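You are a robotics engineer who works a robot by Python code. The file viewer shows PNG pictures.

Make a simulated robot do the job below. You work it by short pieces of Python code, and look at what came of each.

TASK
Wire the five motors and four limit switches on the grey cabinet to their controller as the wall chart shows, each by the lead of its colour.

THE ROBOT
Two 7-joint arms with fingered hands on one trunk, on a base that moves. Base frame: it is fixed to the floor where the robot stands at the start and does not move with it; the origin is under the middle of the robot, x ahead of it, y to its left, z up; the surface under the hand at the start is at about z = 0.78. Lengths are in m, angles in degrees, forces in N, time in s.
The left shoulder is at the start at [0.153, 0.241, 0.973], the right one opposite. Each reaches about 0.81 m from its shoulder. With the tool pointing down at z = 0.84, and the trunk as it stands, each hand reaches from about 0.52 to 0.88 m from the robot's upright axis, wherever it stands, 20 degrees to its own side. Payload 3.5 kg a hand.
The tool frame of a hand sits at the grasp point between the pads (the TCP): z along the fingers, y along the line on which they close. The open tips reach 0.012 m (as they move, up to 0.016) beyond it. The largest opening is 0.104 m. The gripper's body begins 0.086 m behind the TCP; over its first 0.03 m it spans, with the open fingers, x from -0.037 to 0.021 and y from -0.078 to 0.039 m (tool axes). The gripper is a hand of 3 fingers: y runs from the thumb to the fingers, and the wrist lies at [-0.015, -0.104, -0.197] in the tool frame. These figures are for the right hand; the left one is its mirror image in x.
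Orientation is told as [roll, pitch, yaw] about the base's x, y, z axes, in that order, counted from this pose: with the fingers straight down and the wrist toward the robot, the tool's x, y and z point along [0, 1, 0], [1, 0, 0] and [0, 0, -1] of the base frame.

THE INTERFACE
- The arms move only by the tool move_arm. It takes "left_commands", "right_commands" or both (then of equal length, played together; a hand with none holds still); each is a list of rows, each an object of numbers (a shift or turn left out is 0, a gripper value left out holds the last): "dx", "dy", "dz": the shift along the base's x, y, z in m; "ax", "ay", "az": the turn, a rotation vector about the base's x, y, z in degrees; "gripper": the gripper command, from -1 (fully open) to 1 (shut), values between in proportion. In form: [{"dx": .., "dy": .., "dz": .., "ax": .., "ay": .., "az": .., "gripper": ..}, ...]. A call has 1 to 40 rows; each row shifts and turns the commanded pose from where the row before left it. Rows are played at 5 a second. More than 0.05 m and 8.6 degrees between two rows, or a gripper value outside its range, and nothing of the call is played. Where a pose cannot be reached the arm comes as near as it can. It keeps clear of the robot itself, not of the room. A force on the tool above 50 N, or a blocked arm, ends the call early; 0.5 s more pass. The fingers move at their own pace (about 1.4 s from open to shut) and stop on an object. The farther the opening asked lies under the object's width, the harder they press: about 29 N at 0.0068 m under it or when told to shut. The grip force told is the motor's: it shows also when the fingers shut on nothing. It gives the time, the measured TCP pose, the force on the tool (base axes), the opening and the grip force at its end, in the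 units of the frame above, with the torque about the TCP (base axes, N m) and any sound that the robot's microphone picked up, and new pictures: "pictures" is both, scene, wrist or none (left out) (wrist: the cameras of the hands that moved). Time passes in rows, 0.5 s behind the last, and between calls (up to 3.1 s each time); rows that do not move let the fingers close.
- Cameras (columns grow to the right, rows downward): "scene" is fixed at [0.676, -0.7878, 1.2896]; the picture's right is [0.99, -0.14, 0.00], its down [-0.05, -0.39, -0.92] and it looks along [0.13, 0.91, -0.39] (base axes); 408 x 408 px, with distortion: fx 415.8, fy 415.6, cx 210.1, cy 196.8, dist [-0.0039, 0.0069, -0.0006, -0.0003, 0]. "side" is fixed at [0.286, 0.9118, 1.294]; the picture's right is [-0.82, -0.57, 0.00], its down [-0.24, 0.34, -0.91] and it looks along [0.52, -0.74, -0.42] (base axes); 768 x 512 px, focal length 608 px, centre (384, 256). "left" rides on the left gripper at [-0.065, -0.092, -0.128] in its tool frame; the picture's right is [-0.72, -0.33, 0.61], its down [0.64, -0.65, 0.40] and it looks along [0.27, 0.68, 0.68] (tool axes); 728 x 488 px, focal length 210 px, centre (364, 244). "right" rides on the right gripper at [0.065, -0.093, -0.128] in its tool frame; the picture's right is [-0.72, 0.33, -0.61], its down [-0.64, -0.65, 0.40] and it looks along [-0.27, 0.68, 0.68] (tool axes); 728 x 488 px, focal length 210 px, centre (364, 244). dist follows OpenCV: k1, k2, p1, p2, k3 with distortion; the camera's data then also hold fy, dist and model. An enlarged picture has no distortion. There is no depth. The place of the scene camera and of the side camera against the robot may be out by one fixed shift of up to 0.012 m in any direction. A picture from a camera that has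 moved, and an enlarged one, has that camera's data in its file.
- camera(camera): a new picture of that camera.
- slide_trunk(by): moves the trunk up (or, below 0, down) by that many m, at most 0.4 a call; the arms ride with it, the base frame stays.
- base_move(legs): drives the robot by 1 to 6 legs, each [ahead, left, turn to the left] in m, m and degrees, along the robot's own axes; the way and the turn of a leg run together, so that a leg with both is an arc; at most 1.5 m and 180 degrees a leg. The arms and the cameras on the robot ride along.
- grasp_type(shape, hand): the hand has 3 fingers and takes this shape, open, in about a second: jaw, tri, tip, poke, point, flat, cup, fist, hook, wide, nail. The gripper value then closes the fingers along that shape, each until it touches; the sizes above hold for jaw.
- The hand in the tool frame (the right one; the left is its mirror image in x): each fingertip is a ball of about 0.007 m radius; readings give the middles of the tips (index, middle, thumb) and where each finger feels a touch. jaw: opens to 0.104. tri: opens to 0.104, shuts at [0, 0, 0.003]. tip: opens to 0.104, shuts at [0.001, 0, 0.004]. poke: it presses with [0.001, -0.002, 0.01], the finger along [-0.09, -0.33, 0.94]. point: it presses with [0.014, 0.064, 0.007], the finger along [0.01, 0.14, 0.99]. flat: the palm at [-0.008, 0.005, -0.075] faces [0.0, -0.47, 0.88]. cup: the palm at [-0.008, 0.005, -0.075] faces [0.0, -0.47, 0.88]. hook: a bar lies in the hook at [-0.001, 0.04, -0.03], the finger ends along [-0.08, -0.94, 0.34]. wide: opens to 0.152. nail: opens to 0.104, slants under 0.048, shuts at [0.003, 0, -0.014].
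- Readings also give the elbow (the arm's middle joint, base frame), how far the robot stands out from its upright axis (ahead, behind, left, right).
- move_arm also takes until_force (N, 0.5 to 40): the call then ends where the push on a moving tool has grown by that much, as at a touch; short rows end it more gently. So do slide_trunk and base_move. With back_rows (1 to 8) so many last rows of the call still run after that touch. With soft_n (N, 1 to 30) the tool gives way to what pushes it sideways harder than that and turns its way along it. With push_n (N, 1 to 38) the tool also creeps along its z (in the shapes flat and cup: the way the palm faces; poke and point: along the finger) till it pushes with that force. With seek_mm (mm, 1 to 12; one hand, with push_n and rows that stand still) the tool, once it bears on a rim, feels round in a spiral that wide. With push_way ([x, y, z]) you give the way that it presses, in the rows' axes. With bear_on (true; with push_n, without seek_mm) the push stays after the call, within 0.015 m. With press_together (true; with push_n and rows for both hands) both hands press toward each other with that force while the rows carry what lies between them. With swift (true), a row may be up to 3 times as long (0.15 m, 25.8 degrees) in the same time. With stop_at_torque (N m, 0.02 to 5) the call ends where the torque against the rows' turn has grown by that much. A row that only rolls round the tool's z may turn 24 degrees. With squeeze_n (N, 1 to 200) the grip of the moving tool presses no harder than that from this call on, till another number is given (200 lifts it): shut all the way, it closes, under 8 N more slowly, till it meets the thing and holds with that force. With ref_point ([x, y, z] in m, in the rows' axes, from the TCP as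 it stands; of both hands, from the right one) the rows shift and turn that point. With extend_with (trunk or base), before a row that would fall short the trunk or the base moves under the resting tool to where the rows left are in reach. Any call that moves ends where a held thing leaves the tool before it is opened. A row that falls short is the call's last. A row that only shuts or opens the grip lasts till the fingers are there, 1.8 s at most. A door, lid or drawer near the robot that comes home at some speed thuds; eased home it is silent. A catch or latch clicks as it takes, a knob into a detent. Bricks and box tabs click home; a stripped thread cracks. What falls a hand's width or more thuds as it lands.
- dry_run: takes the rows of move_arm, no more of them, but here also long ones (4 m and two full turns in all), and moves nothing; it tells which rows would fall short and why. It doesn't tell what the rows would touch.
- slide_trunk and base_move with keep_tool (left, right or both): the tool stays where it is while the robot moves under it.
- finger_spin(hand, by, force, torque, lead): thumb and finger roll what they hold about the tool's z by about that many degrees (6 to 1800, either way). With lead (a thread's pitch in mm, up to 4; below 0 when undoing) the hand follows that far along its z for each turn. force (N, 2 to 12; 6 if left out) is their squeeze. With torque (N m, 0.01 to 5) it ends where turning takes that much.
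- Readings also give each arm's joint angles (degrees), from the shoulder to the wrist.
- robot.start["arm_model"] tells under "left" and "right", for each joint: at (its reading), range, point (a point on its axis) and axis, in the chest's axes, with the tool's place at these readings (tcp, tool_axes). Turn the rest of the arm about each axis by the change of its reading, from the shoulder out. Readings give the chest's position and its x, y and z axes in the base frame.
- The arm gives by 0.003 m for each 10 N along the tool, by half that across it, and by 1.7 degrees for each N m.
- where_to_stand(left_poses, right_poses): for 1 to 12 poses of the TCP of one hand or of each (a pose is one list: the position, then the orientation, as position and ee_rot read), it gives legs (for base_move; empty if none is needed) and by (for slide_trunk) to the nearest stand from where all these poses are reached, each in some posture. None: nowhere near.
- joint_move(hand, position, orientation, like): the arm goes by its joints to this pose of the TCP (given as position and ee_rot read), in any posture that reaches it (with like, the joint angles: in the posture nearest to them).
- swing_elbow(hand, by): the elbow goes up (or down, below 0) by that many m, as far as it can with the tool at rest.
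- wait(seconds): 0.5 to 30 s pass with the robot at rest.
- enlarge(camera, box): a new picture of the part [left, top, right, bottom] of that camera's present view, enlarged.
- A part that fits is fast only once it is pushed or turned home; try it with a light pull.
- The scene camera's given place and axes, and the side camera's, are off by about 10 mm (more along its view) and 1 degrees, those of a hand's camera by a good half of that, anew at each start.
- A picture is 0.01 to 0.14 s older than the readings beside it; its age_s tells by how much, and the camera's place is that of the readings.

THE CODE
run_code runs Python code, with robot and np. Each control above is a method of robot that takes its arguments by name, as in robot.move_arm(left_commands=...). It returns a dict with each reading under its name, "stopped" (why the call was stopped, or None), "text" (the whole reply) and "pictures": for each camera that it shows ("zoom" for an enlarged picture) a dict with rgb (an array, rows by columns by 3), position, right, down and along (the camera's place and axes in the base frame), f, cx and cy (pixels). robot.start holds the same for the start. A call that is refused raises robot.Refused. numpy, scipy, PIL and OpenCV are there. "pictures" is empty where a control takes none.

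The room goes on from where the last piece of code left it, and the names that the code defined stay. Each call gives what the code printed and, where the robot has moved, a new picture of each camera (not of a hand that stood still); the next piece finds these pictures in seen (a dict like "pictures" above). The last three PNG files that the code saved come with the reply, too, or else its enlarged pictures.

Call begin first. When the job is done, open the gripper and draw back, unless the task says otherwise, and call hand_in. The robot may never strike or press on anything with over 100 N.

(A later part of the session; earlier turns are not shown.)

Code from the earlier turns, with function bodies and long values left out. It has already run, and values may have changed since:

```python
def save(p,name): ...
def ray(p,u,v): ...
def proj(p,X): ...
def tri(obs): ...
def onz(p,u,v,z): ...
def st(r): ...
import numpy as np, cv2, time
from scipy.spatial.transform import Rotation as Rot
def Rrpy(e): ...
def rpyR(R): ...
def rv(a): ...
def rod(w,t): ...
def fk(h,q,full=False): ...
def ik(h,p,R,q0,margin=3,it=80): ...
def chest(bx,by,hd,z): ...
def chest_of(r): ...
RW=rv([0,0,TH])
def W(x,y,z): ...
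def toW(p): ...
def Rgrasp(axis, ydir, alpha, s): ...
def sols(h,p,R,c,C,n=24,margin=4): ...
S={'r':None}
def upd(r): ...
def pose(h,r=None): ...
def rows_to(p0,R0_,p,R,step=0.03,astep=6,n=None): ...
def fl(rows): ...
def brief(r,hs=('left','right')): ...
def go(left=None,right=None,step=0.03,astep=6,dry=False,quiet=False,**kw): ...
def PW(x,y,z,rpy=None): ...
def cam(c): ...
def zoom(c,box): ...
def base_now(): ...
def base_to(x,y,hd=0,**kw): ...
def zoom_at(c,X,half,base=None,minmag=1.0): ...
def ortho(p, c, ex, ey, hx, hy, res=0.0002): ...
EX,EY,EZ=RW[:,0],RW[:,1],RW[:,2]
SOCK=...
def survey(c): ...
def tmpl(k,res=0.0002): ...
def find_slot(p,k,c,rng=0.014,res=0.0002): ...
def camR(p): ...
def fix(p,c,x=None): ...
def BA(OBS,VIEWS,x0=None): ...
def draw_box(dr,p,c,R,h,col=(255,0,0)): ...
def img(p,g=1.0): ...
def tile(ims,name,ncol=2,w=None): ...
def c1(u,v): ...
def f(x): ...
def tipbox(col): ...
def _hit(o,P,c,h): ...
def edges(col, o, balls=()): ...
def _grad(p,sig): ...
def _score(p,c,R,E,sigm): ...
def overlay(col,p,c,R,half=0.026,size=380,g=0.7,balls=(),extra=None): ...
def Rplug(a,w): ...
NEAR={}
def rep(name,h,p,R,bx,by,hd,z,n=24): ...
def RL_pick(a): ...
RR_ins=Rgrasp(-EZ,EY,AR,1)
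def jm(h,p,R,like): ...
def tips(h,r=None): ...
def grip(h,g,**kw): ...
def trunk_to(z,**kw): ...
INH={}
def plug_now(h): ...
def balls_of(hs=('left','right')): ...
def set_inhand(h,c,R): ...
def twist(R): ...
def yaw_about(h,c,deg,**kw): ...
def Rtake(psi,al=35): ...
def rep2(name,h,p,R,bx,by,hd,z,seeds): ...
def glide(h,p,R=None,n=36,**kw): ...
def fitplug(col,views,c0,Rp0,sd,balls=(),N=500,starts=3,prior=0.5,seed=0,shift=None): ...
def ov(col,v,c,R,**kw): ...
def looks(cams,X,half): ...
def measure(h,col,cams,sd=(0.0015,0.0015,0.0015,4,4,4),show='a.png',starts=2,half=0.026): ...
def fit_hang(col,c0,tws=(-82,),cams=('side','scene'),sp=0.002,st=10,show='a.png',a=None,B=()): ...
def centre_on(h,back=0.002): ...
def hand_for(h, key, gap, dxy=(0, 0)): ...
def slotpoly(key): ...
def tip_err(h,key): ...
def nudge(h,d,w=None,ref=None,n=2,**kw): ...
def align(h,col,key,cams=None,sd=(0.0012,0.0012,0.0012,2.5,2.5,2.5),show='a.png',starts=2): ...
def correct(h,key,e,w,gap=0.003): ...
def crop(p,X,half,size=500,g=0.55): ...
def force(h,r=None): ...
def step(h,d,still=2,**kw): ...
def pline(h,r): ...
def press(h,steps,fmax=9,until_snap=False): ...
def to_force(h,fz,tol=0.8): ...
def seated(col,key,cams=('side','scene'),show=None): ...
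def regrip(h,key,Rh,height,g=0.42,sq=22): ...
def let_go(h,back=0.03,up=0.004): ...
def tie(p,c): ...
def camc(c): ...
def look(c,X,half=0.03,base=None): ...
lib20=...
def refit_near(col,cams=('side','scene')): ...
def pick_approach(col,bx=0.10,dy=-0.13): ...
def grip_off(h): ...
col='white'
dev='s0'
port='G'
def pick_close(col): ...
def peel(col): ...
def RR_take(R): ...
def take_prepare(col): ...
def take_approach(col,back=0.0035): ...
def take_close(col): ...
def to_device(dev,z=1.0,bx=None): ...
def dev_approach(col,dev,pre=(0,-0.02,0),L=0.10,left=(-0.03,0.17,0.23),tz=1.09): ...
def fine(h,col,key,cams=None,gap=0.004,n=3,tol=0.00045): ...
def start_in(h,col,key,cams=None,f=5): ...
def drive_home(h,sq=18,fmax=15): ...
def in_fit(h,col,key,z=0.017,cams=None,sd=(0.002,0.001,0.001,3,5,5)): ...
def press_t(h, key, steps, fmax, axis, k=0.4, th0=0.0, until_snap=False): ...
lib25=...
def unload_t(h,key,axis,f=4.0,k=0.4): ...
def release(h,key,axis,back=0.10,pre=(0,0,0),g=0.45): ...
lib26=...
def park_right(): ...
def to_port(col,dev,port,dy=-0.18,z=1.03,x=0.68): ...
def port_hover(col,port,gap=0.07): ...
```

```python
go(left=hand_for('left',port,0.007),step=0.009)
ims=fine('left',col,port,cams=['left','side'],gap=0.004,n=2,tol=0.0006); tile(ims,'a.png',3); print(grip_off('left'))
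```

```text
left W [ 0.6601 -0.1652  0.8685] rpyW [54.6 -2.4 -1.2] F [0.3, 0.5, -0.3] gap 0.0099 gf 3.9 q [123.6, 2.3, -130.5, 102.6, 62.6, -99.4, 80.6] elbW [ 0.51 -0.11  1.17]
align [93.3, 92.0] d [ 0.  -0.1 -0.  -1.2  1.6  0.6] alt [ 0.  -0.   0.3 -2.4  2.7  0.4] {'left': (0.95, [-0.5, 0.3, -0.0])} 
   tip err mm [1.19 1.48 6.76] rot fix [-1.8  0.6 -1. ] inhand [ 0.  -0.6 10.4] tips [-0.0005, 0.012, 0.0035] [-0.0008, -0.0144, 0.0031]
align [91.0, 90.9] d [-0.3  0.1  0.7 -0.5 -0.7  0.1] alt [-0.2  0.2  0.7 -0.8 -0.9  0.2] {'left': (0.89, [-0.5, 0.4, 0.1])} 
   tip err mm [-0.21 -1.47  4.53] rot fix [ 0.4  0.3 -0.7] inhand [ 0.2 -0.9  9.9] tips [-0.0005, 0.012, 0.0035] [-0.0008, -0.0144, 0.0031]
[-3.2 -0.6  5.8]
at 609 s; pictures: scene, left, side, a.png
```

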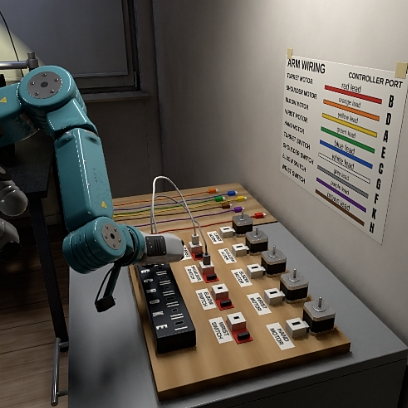

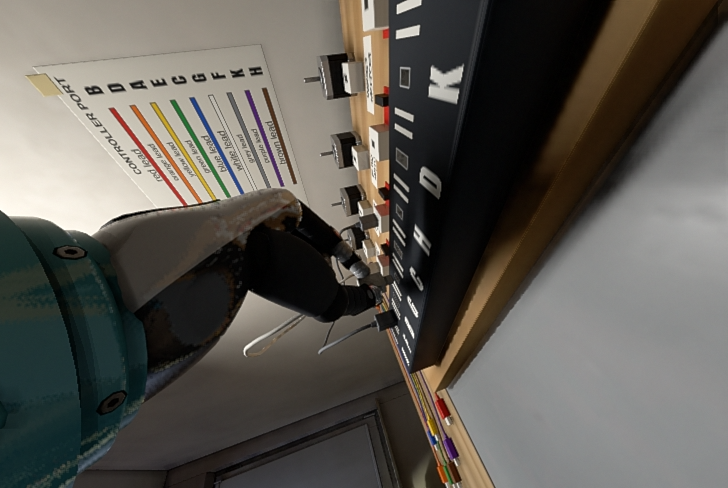

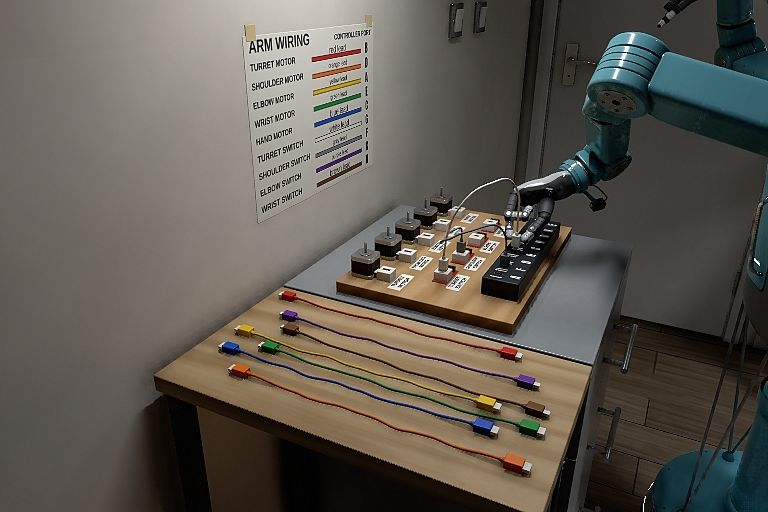

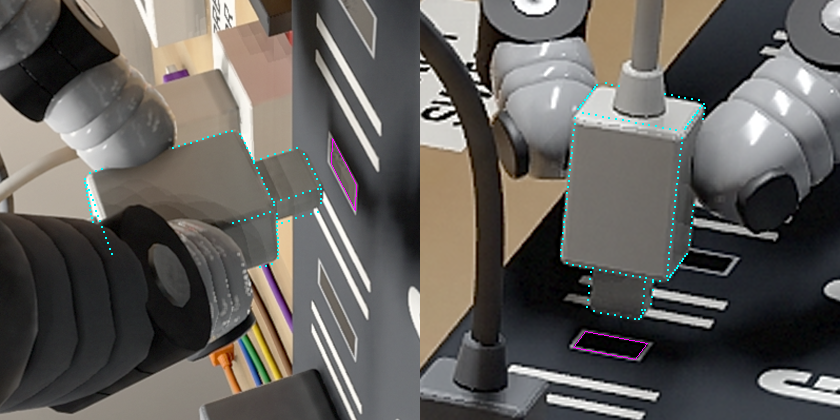

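```python
lib27=r'''
def fine(h,col,key,cams=None,gap=0.003,n=4,tol=0.0006):
    ims=[]
    for i in range(n):
        step(h,np.zeros(3),1)
        e,w=align(h,col,key,cams=cams,show=None,sd=(0.0013,0.0013,0.0013,2.5,3,2.5) if i==0 else (0.001,0.001,0.001,2,2,2)); ims=S['ims']
        d=np.hypot(*e[:2]); wok=np.abs(w).max()<2.2
        if d<tol and wok and e[2]<gap+0.002: return ims
        g=gap if d<0.003 else max(e[2],gap); k=0.85 if d>0.002 else 0.6
        correct(h,key,np.r_[e[:2]*k,e[2]],w*(0 if wok and i else 0.7),g)
    return ims
'''
open('lib27.py','w').write(lib27); exec(lib27)
ims=fine('left',col,port,cams=['left','side'],n=3); tile(ims,'a.png',3); print(grip_off('left'))
```

```text
align [93.8, 93.7] d [ 0.4  0.8  0.1  0.3 -1.8 -0.5] alt [ 0.3  0.8  0.1 -0.1 -1.4 -0.4] {'left': (0.85, [-0.3, -0.0, -0.7])} 
   tip err mm [ 0.17 -0.78  4.14] rot fix [ 2.2 -0.2 -0.4] inhand [-0.8 -0.4 10.5] tips [-0.0005, 0.012, 0.0035] [-0.0008, -0.0144, 0.0031]
align [92.1, 90.2] d [-0.7  0.1 -0.   0.7 -0.4  0.4] alt [-0.7  0.1 -0.3  0.1 -0.7  0. ] {'left': (0.86, [-0.0, -0.1, -0.3])} 
   tip err mm [ 0.14 -0.73  2.76] rot fix [0.8 0.2 0.8] inhand [-0.5 -0.4 10.2] tips [-0.0005, 0.012, 0.0035] [-0.0008, -0.0144, 0.0031]
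align [92.1, 92.0] d [-0.1  0.4 -0.7  0.2  0.7  0.4] alt [-0.1  0.4 -0.7  0.2  0.7  0.4] {'left': (0.84, [-0.0, -0.0, -0.2])} 
   tip err mm [-0.29  0.97  2.71] rot fix [0.1 0.7 1.1] inhand [-0.1 -0.  10.8] tips [-0.0005, 0.012, 0.0035] [-0.0008, -0.0144, 0.0031]
[-3.9 -1.5  6.4]
at 612 s; pictures: scene, side, a.png
```

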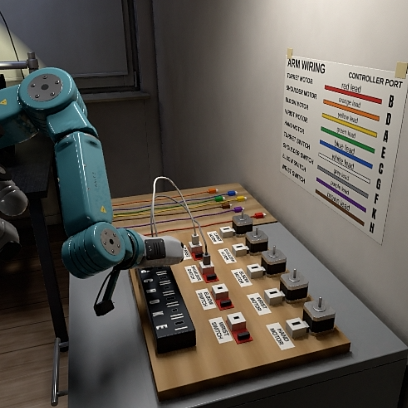

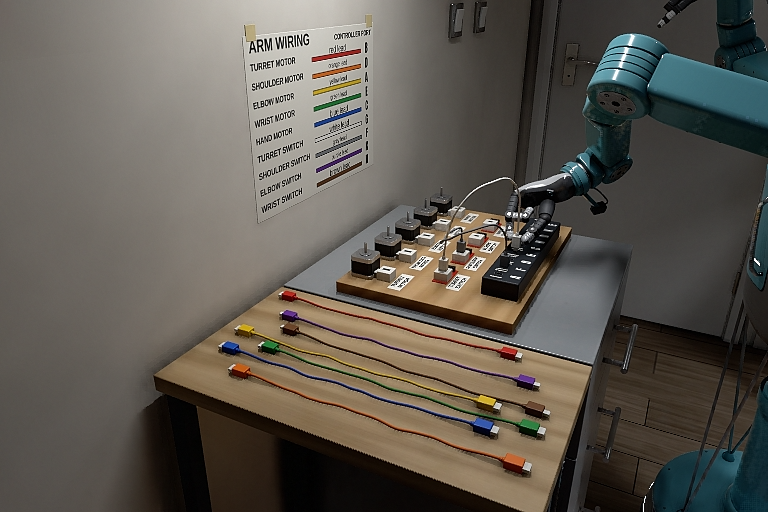

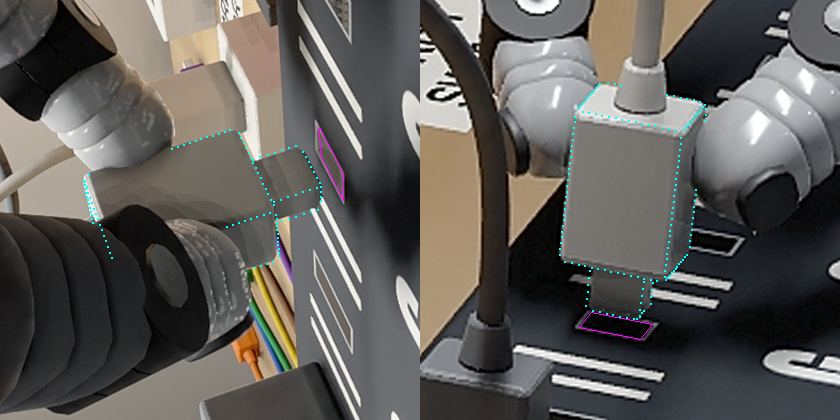

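```python
S['heard']=[]
press('left',[0.003,0.0015,0.0015,0.0015,0.0015],2.5)
grip('left',1,squeeze_n=14)
press('left',[0.0015]*7,8.5)
e,c,R=in_fit('left',col,port,z=0.016,cams=['left','side'],sd=(0.002,0.001,0.001,3,4,4)); tile([crop(v,SOCK[port]+EZ*0.012,0.022,420) for v in S['views']]+S['ims'],'a.png',4)
```

```text
z 0.8632 F [ 0.2 -0.3  0.6] gf 3.5 gap 0.0099  
  z 0.862 F [ 0.  -0.8  0.7] gf 3.7 gap 0.0099  
  z 0.8622 F [-0.9 -0.1  1.6] gf 3.9 gap 0.0102  
  z 0.8598 F [ 0.1 -0.9  3.4] gf 8.0 gap 0.011  
left tips [[-0.0013, 0.0111, 0.004], [0.0092, -0.0031, -0.0578], [-0.0011, -0.0127, 0.0025]] gap 0.0109 gf 14.0 F [1.0, -1.1, 4.1] {'left_touch': [[-0.0018, 0.0072, 0.0033], None, [-0.0008, -0.0084, 0.0026]]}
  z 0.8594 F [ 2.1 -1.2  5.9] gf 13.8 gap 0.0102  
  z 0.8584 F [ 1.7 -1.9  7.7] gf 14.6 gap 0.0102  
  z 0.8576 F [ 0.6 -2.5  9.3] gf 13.9 gap 0.0103  
tip now mm [-0.3  1.2 -2.1] centre [ 0.3 -1.4 16.6] axis [-0.029  0.138 -0.99 ] twist 0.7 [84, 84]
at 619 s; pictures: scene, left, side, a.png
```

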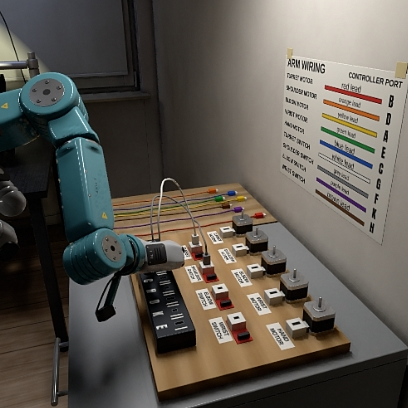

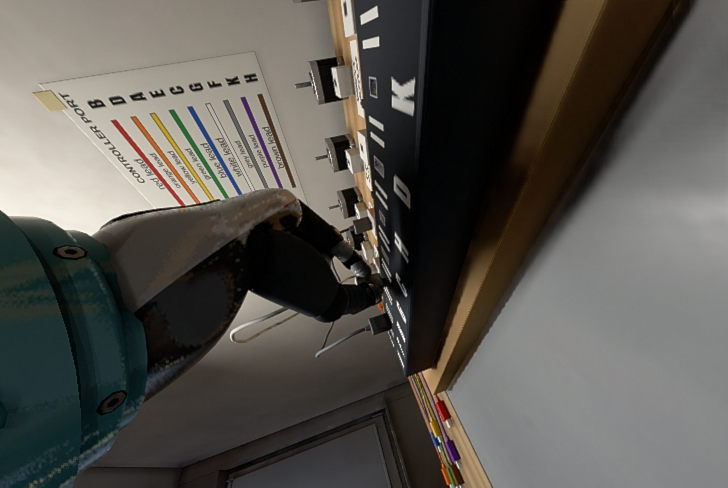

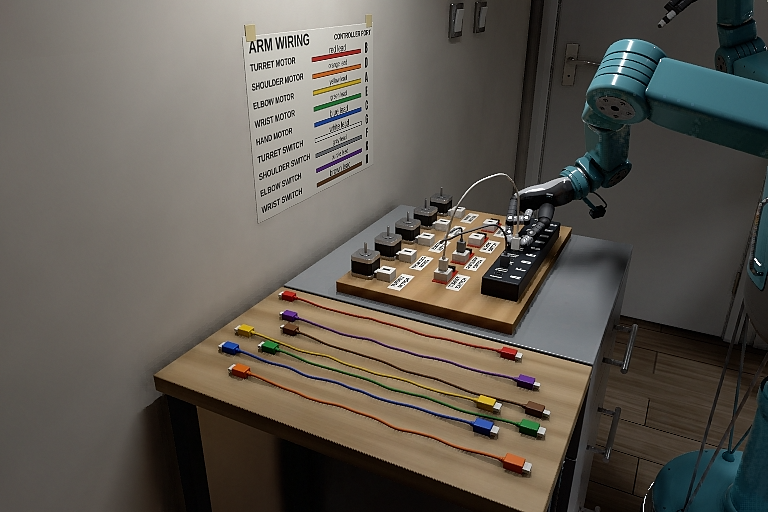

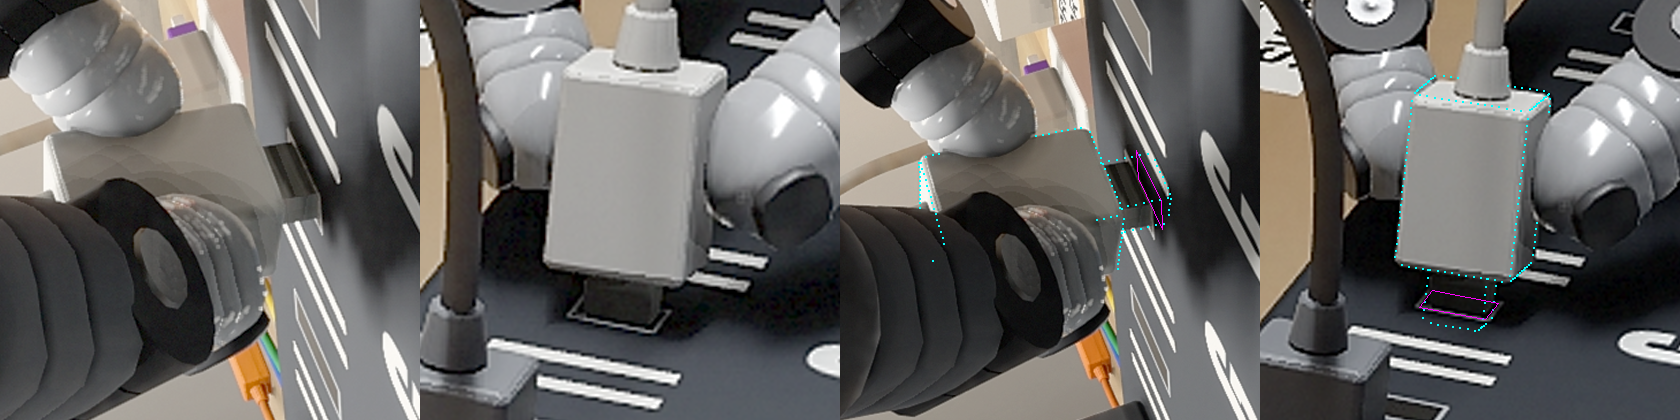

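```python
lib27+=r'''
def turn_at(h,key,w,dz=0.0,n=1):
    for i in range(n):
        r=upd(robot.move_arm(**{h+'_commands':fl([dict(dz=dz/n,ax=w[0]/n,ay=w[1]/n,az=w[2]/n)])+[{},{}]},ref_point=[float(x) for x in SOCK[key]-pose(h)[0]]))
        if r.get('heard'): S.setdefault('heard',[]).append(r['heard'])
        pline(h,r)
def upright_w(R):
    return Rot.from_matrix(Rplug(-EZ,EX*np.sign(R[:,1]@EX))@R.T).as_rotvec(degrees=True)
'''
open('lib27.py','w').write(lib27); exec(lib27)
w=upright_w(R); print(toW(w))
turn_at('left',port,w,0,4)
e,c,R=in_fit('left',col,port,z=0.015,cams=['left','side'],sd=(0.002,0.001,0.001,3,4,4)); tile([crop(v,SOCK[port]+EZ*0.012,0.022,420) for v in S['views']]+S['ims'],'a.png',4)
```

```text
[-7.9696 -1.6427 -0.6016]
  z 0.8575 F [-0.1 -2.2  9.4] gf 13.9 gap 0.0103  
  z 0.8563 F [ 0.8 -1.6  9.2] gf 14.1 gap 0.0103  
  z 0.8578 F [ 0.4 -1.3  7.1] gf 14.6 gap 0.0103  
  z 0.858 F [ 0.6 -0.9  6.4] gf 14.4 gap 0.0103  
tip now mm [ 0.1  0.8 -4.1] centre [-0.4  0.1 14.8] axis [ 0.025  0.034 -0.999] twist 0.6 [88, 87]
at 622 s; pictures: scene, left, side, a.png
```

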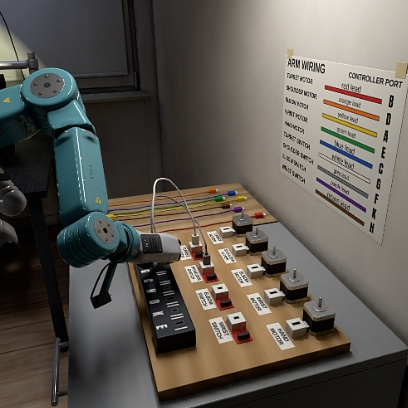

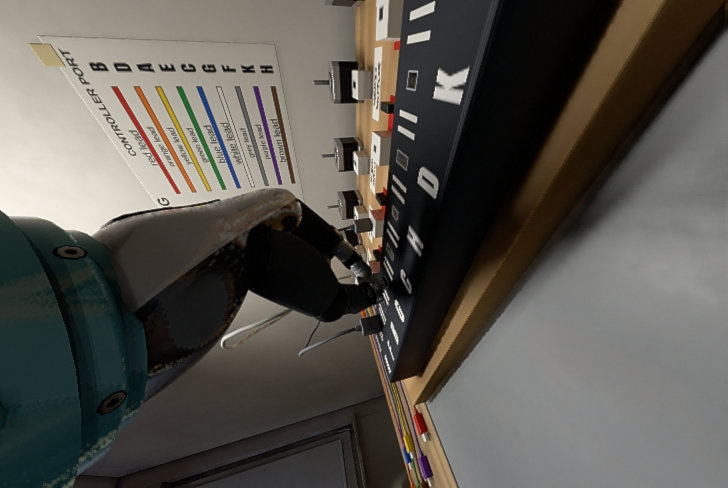

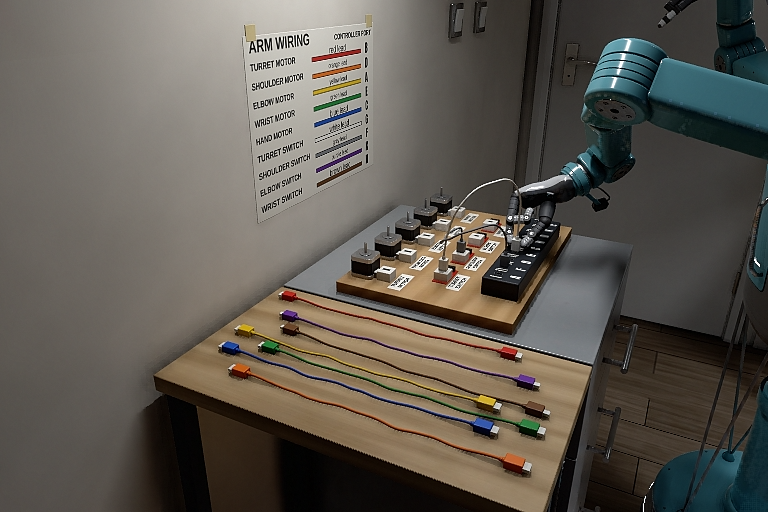

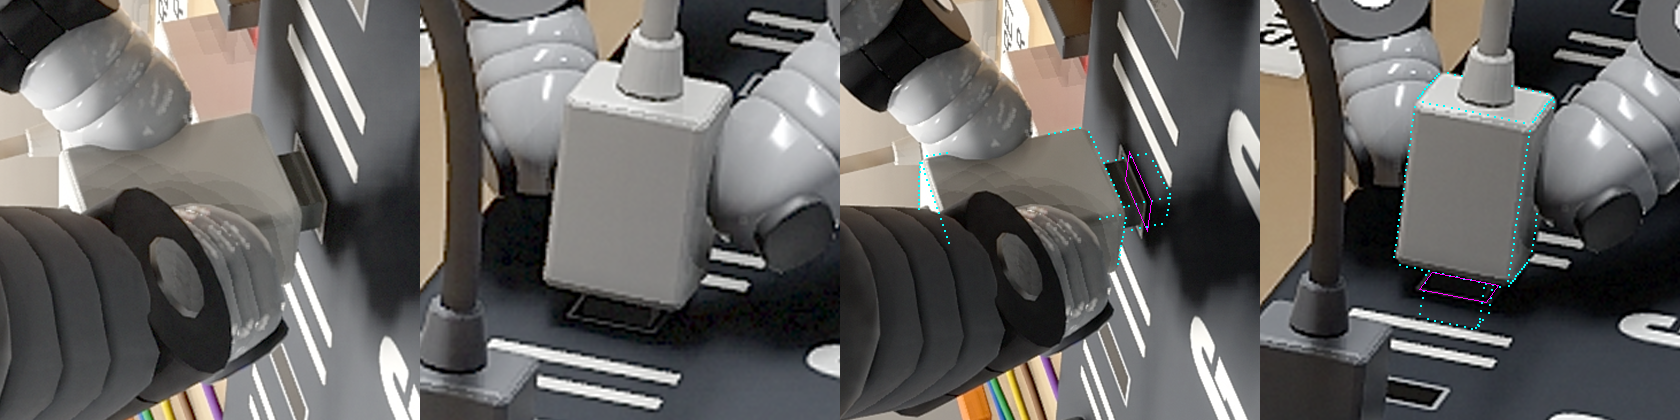

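```python
S['th']=0.7*7.4
grip('left',1,squeeze_n=18)
press_t('left',port,[0.002]*7,15,-EX,k=0.7,until_snap=True); print(S['heard'])
if S['heard']: press_t('left',port,[0.0015]*4,12.5,-EX,k=0.7)
e,c,R=in_fit('left',col,port,z=0.0115,cams=['left','side'],sd=(0.002,0.001,0.001,3,4,4)); tile([crop(v,SOCK[port]+EZ*0.012,0.022,420) for v in S['views']]+S['ims'],'a.png',4)
```

```text
left tips [[-0.0019, 0.0106, 0.0035], [0.0092, -0.0031, -0.0578], [-0.0019, -0.0129, 0.0027]] gap 0.0102 gf 18.2 F [-1.6, -0.8, 6.2] {'left_touch': [[-0.0009, 0.0062, 0.0032], None, [-0.0019, -0.0082, 0.0031]]}
  z 0.8573 F [-0.9 -1.1  8.4] gf 17.6 gap 0.0102  
  z 0.855 F [-1.1 -1.3  8.2] gf 18.4 gap 0.0102 snap 
['snap']
  z 0.8534 F [-1.2 -2.1  9.2] gf 18.2 gap 0.0102  
  z 0.8529 F [-1.1 -2.5 10.8] gf 18.3 gap 0.0102  
  z 0.8527 F [-0.5 -2.6 11.6] gf 18.1 gap 0.0102  
  z 0.8515 F [-1.4 -4.1 14.5] gf 17.7 gap 0.0102  
tip now mm [ 0.3 -0.1 -7.8] centre [ 0.1 -0.6 11.1] axis [ 0.008  0.026 -1.   ] twist 1.9 [74, 74]
at 627 s; pictures: scene, left, side, a.png
```

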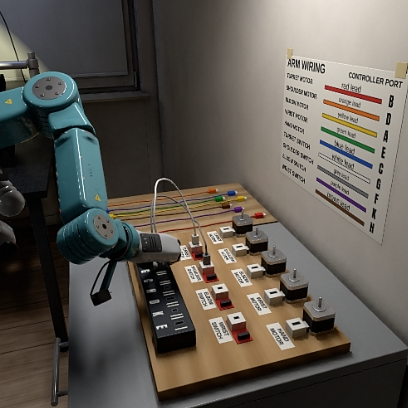

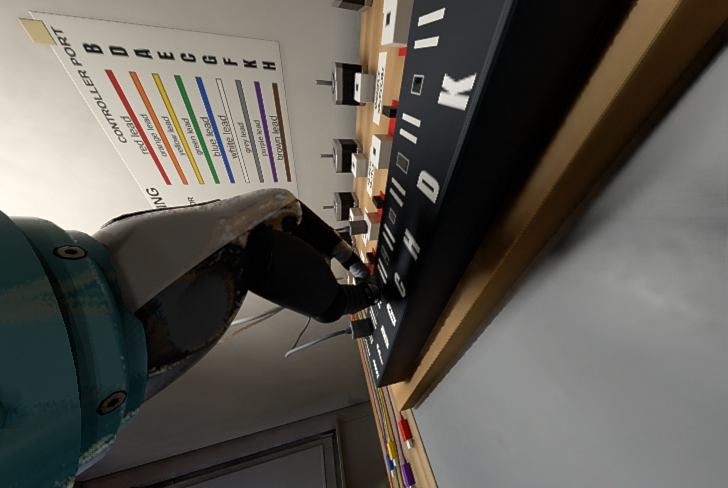

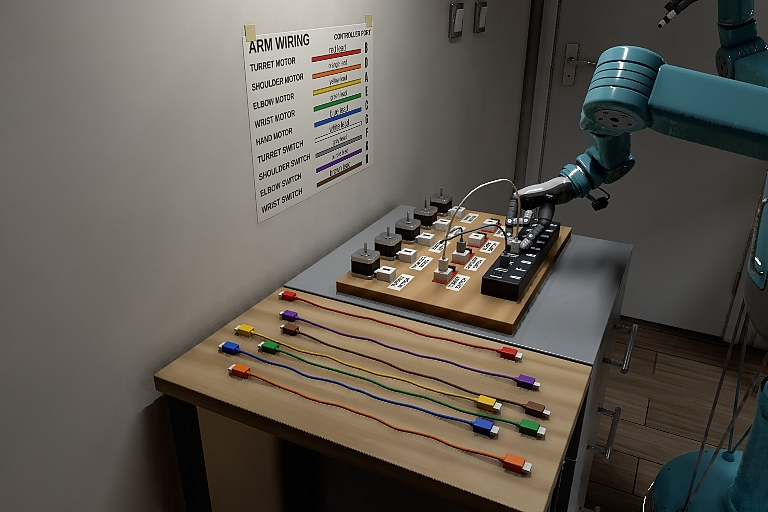

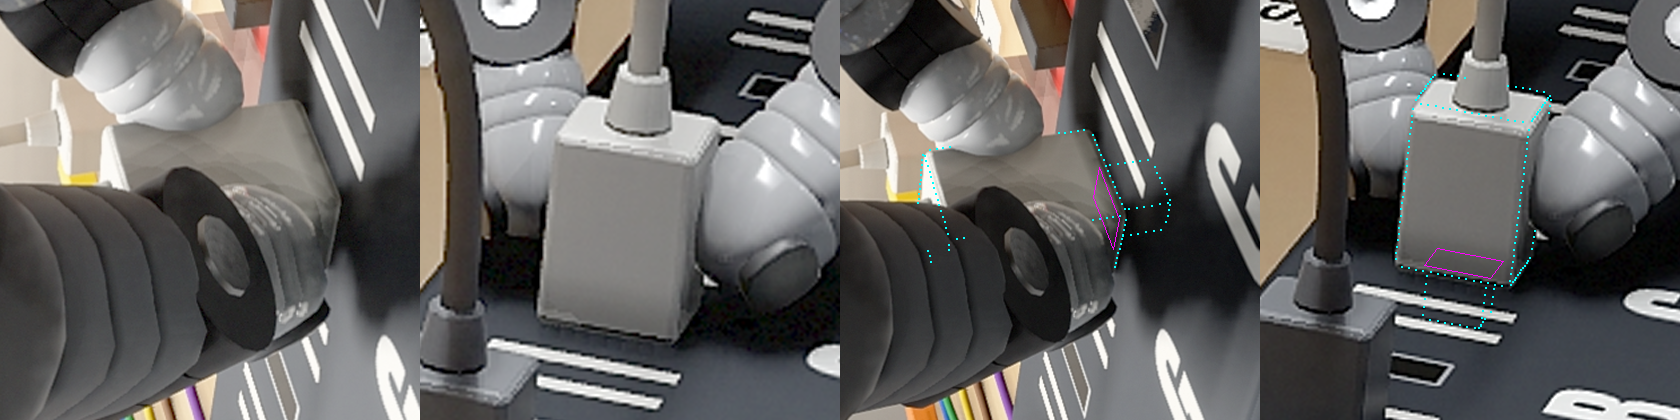

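```python
lib27+=r'''
def left_out(col,port):
    release('left',port,-EX,back=0.06,pre=(-0.02,0,0.02))
    p=toW(pose('left')[0]); go(left=(W(0.60,p[1]-0.02,1.0),None),step=0.012,until_force=2.5,quiet=True)
    go(left=PW(0.56,p[1]+0.05,1.12,[15,0,0]),step=0.02)
'''
open('lib27.py','w').write(lib27); exec(lib27)
left_out(col,port)
DONE=[('grey','s1'),('grey','F'),('white','s0'),('white','G')]
ims=[]
for cc,k in DONE: ims+=seated(cc,k)
tile(ims,'a.png',4,w=300)
tile([img(v,0.7) for v in looks(['side','scene','left','right'],W(0.73,-0.08,0.89),0.14)],'b.png',2)
```

```text
z 0.8523 F [ 1.2 -2.1  8.7] gf 17.8 gap 0.0101  
  z 0.8528 F [ 1.9 -1.7  4.1] gf 18.2 gap 0.0101  
left tips [[-0.0006, 0.0218, 0.004], [0.0071, -0.0039, -0.0481], [-0.0005, -0.022, 0.003]] gap 0.0291 gf 0.2 F [0.7, 0.4, -0.4] {}
left W [ 0.6355 -0.2073  0.9142] rpyW [47.6 -3.7 -2.7] F [-0.1, -0.2, -0.1] gap 0.0291 gf 0.1 q [123.4, 5.2, -117.5, 108.1, 62.6, -106.4, 81.3] elbW [ 0.51 -0.09  1.18]
left W [ 0.5602 -0.1577  1.1172] rpyW [15.4  0.1 -0.1] F [0.2, -0.2, 0.5] gap 0.0291 gf 0.0 q [152.8, 38.6, -99.0, 119.7, 95.0, -95.8, 70.0] elbW [0.38 0.07 1.29]
seat grey s1 centre-socket mm [ 0.23  0.02 10.79] proud -0.11 rot [ 1.7 -1.2 -0.6] score 137
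seat grey F centre-socket mm [-0.15 -0.18 10.64] proud -0.26 rot [3.5 0.1 0.5] score 103
seat white s0 centre-socket mm [ 0.18 -0.08 10.8 ] proud -0.1 rot [-1.  -0.4  0. ] score 129
seat white G centre-socket mm [ 0.1  -0.08 11.24] proud 0.34 rot [-1.4  3.6 -0.4] score 126
at 641 s; pictures: scene, left, side, a.png, b.png
```

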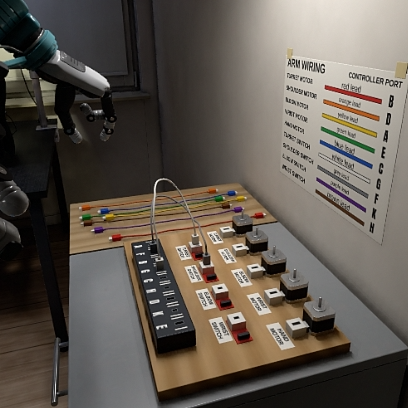

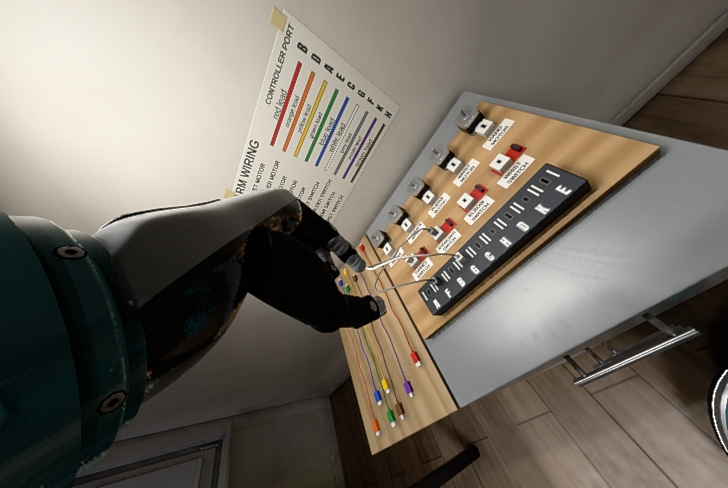

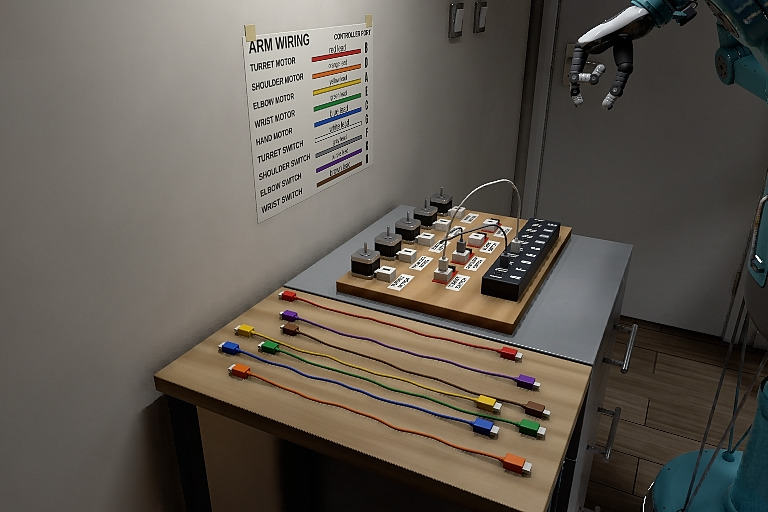

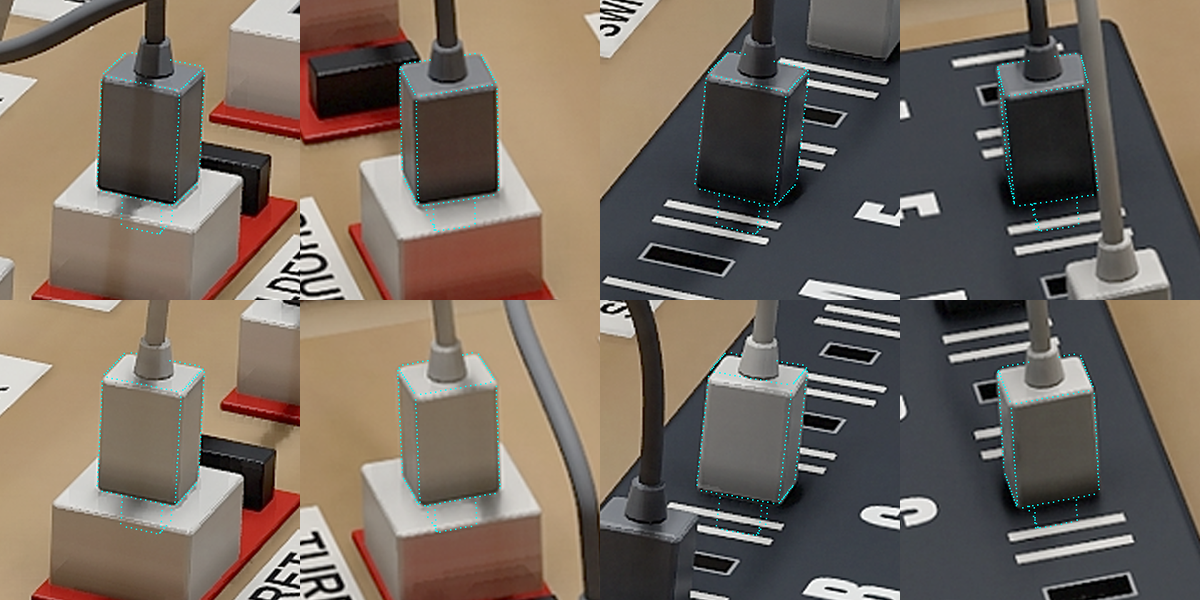

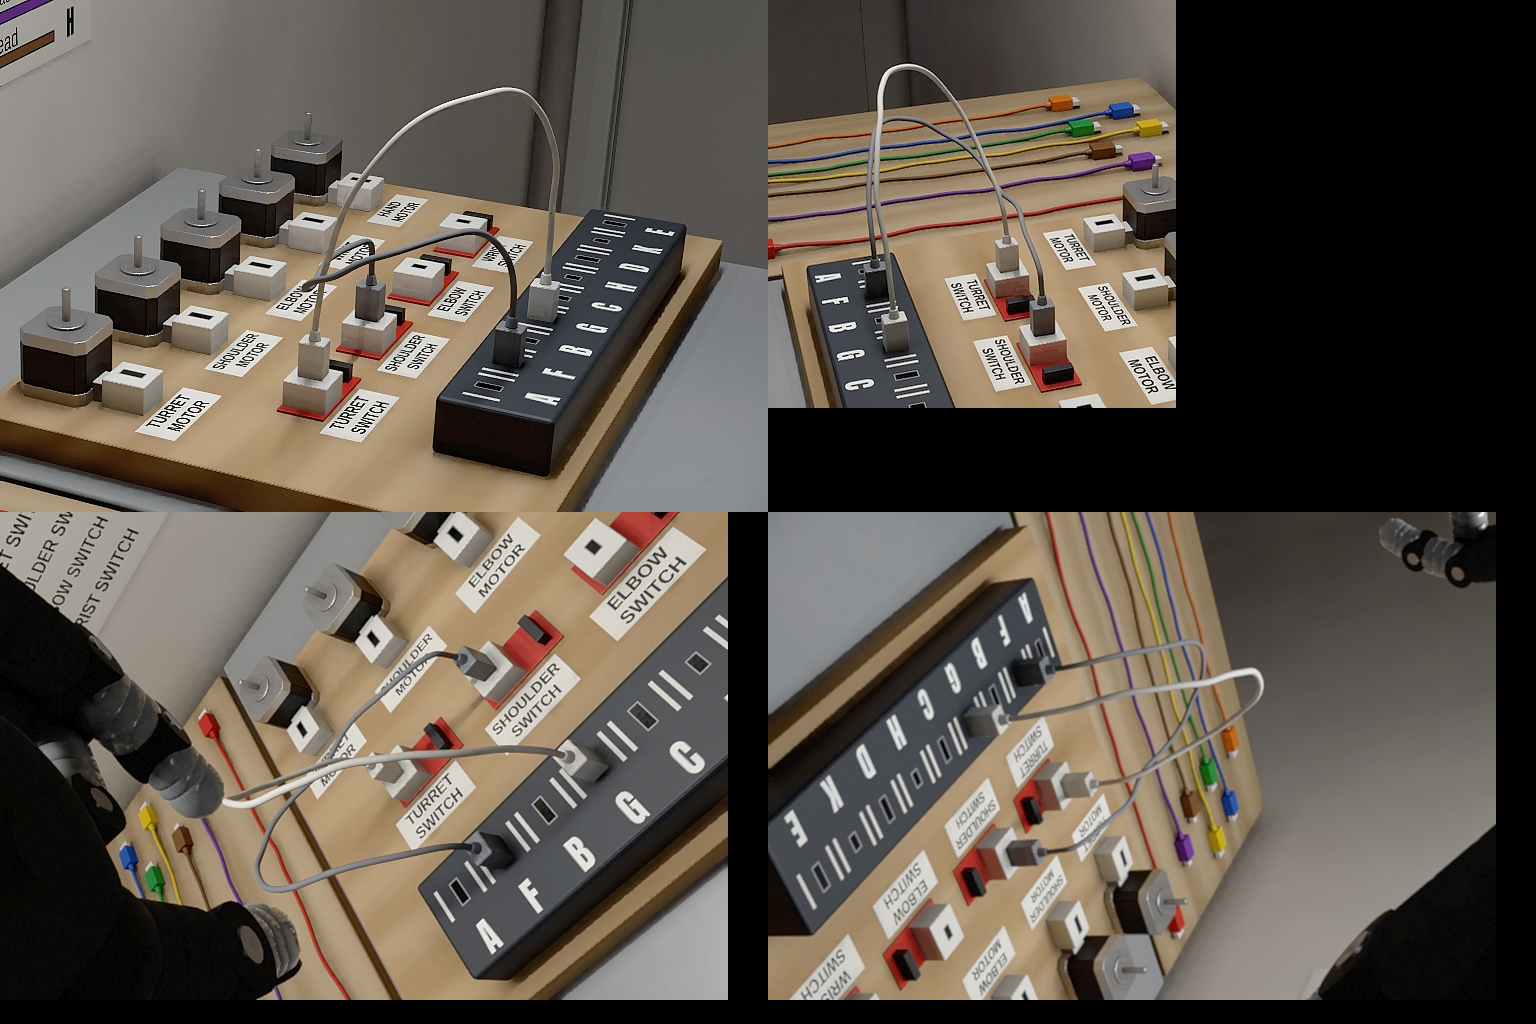

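```python
sb=camc('side'); print([toW(onz(sb,*uv,0.78)) for uv in [(591,365),(571,430),(550,505),(155,377),(283,290)]])
lib20=lib20.replace("""    grip('left',0.48,squeeze_n=8)
    tgt=c-a*0.002;""","""    grip('left',0.45,squeeze_n=8); grip('left',0.57); step('left',np.zeros(3),2)
    tgt=c-a*0.002+EY*side;""").replace("def pick_approach(col,bx=0.10,dy=-0.13):","def pick_approach(col,bx=0.10,dy=-0.13,side=0.0):").replace("    grip('left',0.58)\n","")
lib20=lib20.replace("    return measure('left',col,['left','scene','side'],show=None)","    ims=measure('left',col,['left','scene'],show=None); print('grip off',grip_off('left')); return ims")
lib20=lib20.replace("    go(left=(tgt-RLp@PIN,RLp),step=0.004,until_force=2.5)","    go(left=(tgt-RLp@PIN-EZ*0.001,RLp),step=0.004,until_force=2.5)")
open('lib20.py','w').write(lib20); exec(lib20)
col='red'; dev='m0'; port='B'
ims=refit_near(col)
pick_approach(col)
tile(ims+[crop(look('left',NEAR[col][0],0.03),NEAR[col][0],0.035,380,0.7)],'a.png',4)
```

```text
[array([0.4787, 0.0607, 0.78  ]), array([0.476 , 0.2177, 0.78  ]), array([0.4717, 0.3493, 0.78  ]), array([1.0174, 0.3747, 0.78  ]), array([1.0135, 0.0755, 0.78  ])]
red [0.5913 0.0963 0.7859] moved [-0.   0.1  0. ] score 202
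base [ 0.1246 -0.0388  0.7   ] None
left W [0.6217 0.0952 0.9797] rpyW [-45.   -0.4 -89.5] F [0.2, 1.1, -0.2] gap 0.0291 gf 0.1 q [103.1, 25.8, -84.1, 55.2, 142.2, -103.8, -35.5] elbW [0.51 0.31 1.09]
left tips [[0.0003, 0.0216, 0.004], [0.0073, -0.0029, -0.0464], [-0.0005, -0.022, 0.003]] gap 0.0291 gf 0.1 F [0.3, -0.3, -0.2] {}
left tips [[-0.0009, 0.0166, 0.0049], [0.0093, -0.0037, -0.0469], [0.0004, -0.0195, 0.0035]] gap 0.0201 gf 0.2 F [-0.1, 0.1, -1.0] {}
left W [0.5958 0.0954 0.8132] rpyW [-45.4  -0.2 -89.4] F [-0.4, -0.8, 0.3] gap 0.019 gf 0.0 q [87.6, 27.3, -89.6, 57.8, 135.8, -91.9, -48.5] elbW [0.5  0.32 1.01]
left W [0.5959 0.0977 0.7918] rpyW [-45.1   0.4 -89.5] F [0.2, 0.7, 0.3] gap 0.0245 gf 0.0 q [85.6, 26.2, -89.6, 55.2, 134.1, -91.7, -50.7] elbW [0.5  0.31 1.  ]
STOPPED stopped in row 6 (left hand): the force on the tool changed by as much as was asked; the commanded pose now lies on the row's line, as far along as the tool got
tips-plug [[ -2.4  16.9   4. ]
 [ -2.4 -20.9   3.2]] z [0.7898 0.7892] [None, None, [0.0068, -0.0201, 0.0109]]
at 654 s; pictures: scene, right, left, side, a.png
```

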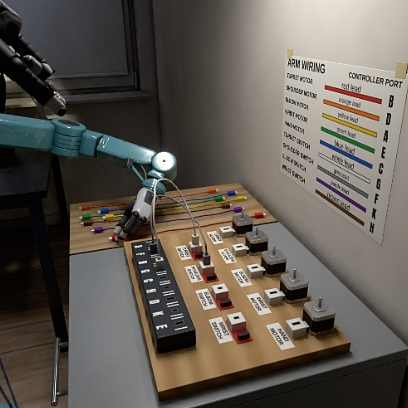

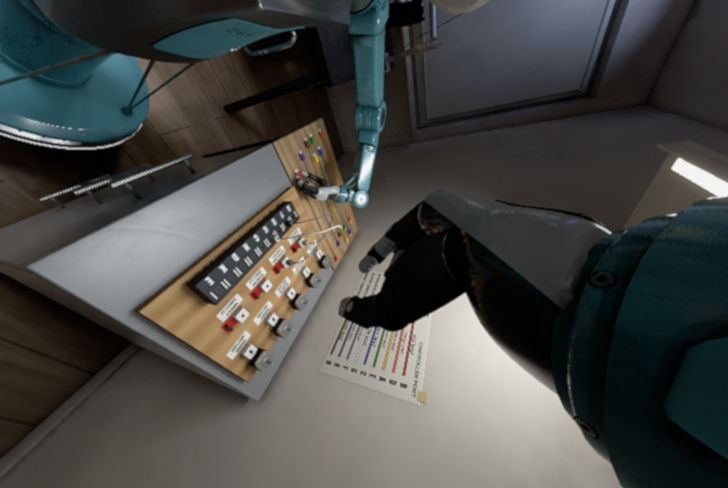

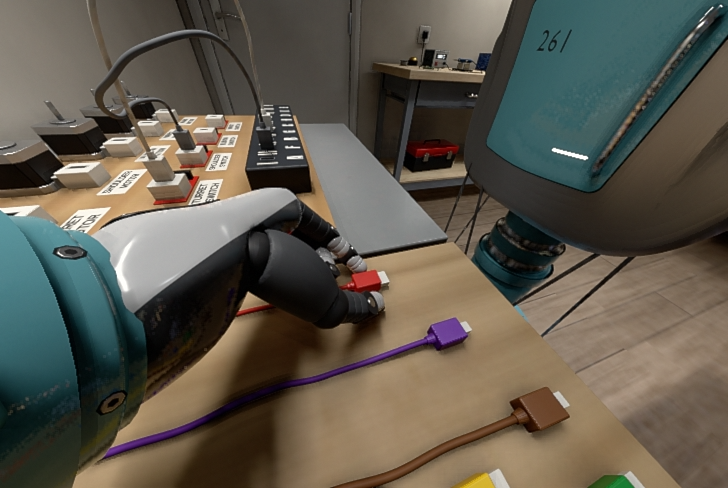

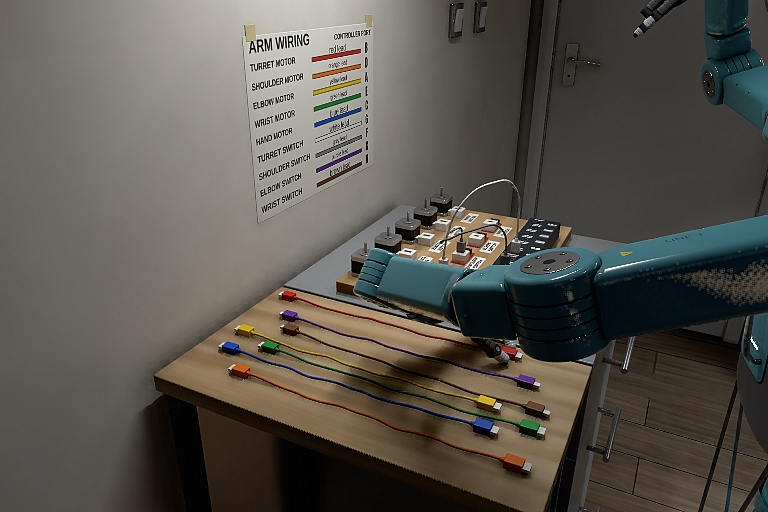

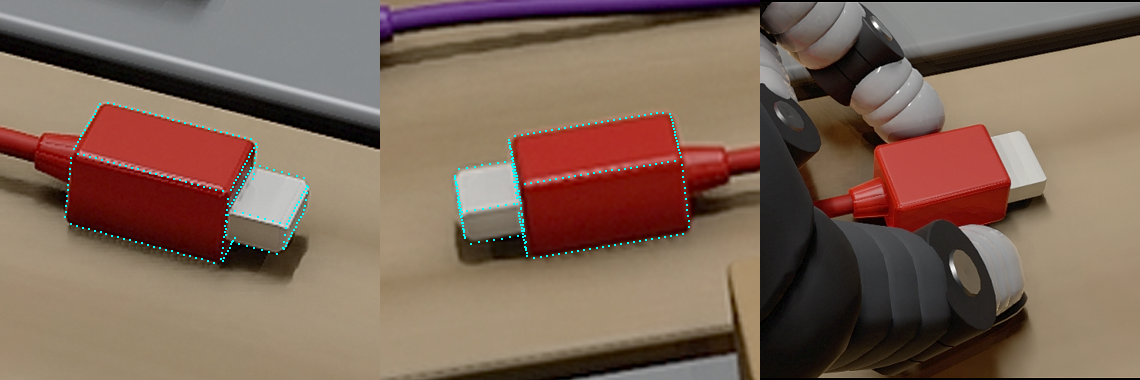

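```python
lib28=r'''
def pinch_table(col):
    c,R=NEAR[col]
    r=upd(robot.move_arm(left_commands=[{}]*4,push_n=4,push_way=[0,0,-1.]))
    grip('left',1,squeeze_n=8); t=tips('left'); print('z',t[[0,2],2])
    mid=t[[0,2]].mean(0); set_inhand('left',c+R[:,1]*((mid-c)@R[:,1]),R)
    nudge('left',EZ*0.016,n=4)
    ims=measure('left',col,['left'],sd=(0.001,0.001,0.001,2,3,4),show=None,starts=1); print('grip off',grip_off('left')); return ims
def plug_pose_go(h,c,Rp,**kw):
    cc,Rc=INH[h]; Rh=Rp@Rc.T; return go(**{h:(c-Rh@cc,Rh)},**kw)
def overhang(col,xc=0.452,droop=12,zc=0.7795,y=None):
    c,R=plug_now('left'); cw=toW(c); y=cw[1] if y is None else y
    plug_pose_go('left',W(xc,y,0.80),Rplug(-EX,-EY),step=0.008,quiet=True)
    a=-EX*np.cos(np.radians(droop))-EZ*np.sin(np.radians(droop))
    plug_pose_go('left',W(xc,y,zc),Rplug(a,-EY),step=0.005,astep=3,until_force=2.5)
'''
open('lib28.py','w').write(lib28); exec(lib28)
ims=pinch_table(col)
overhang(col)
c,R=plug_now('left'); ims+=[crop(v,c,0.04,380,0.7) for v in looks(['left','scene','side'],c,0.04)]
grip('left',0.3); step('left',np.zeros(3),4)
ims+=[crop(v,c,0.04,380,0.7) for v in looks(['left','scene','side'],c,0.04)]
tile(ims,'a.png',4)
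```

```text
left tips [[-0.0008, 0.0141, 0.003], [0.0081, -0.0034, -0.0539], [-0.0014, -0.0145, 0.0023]] gap 0.0166 gf 4.1 F [0.6, -1.2, 1.6] {'left_touch': [[-0.0004, 0.0086, 0.0035], None, [0.0013, -0.0107, 0.0064]]}
z [0.7906 0.7916]
fit [51.7] d [-1.8  1.6  0.1  1.4 -1.4 -1.9] alt [-1.8  1.6  0.1  1.4 -1.4 -1.9] inhand mm [2.2 1.4 6.5] alpha -46.3 ay -2.0 shifts {}
grip off [-0.6 -1.2  4.4]
left W [0.4534 0.0979 0.7854] rpyW [-31.6   0.7 -87.9] F [0.4, -0.1, 0.3] gap 0.0176 gf 3.8 q [82.6, 53.9, -92.2, 113.9, 117.4, -60.9, -32.7] elbW [0.42 0.43 1.01]
left tips [[0.0002, 0.026, 0.0036], [0.0077, -0.0044, -0.0481], [0.0003, -0.0261, 0.0033]] gap 0.0377 gf 0.0 F [0.3, -0.8, 0.5] {}
at 666 s; pictures: scene, left, side, a.png
```

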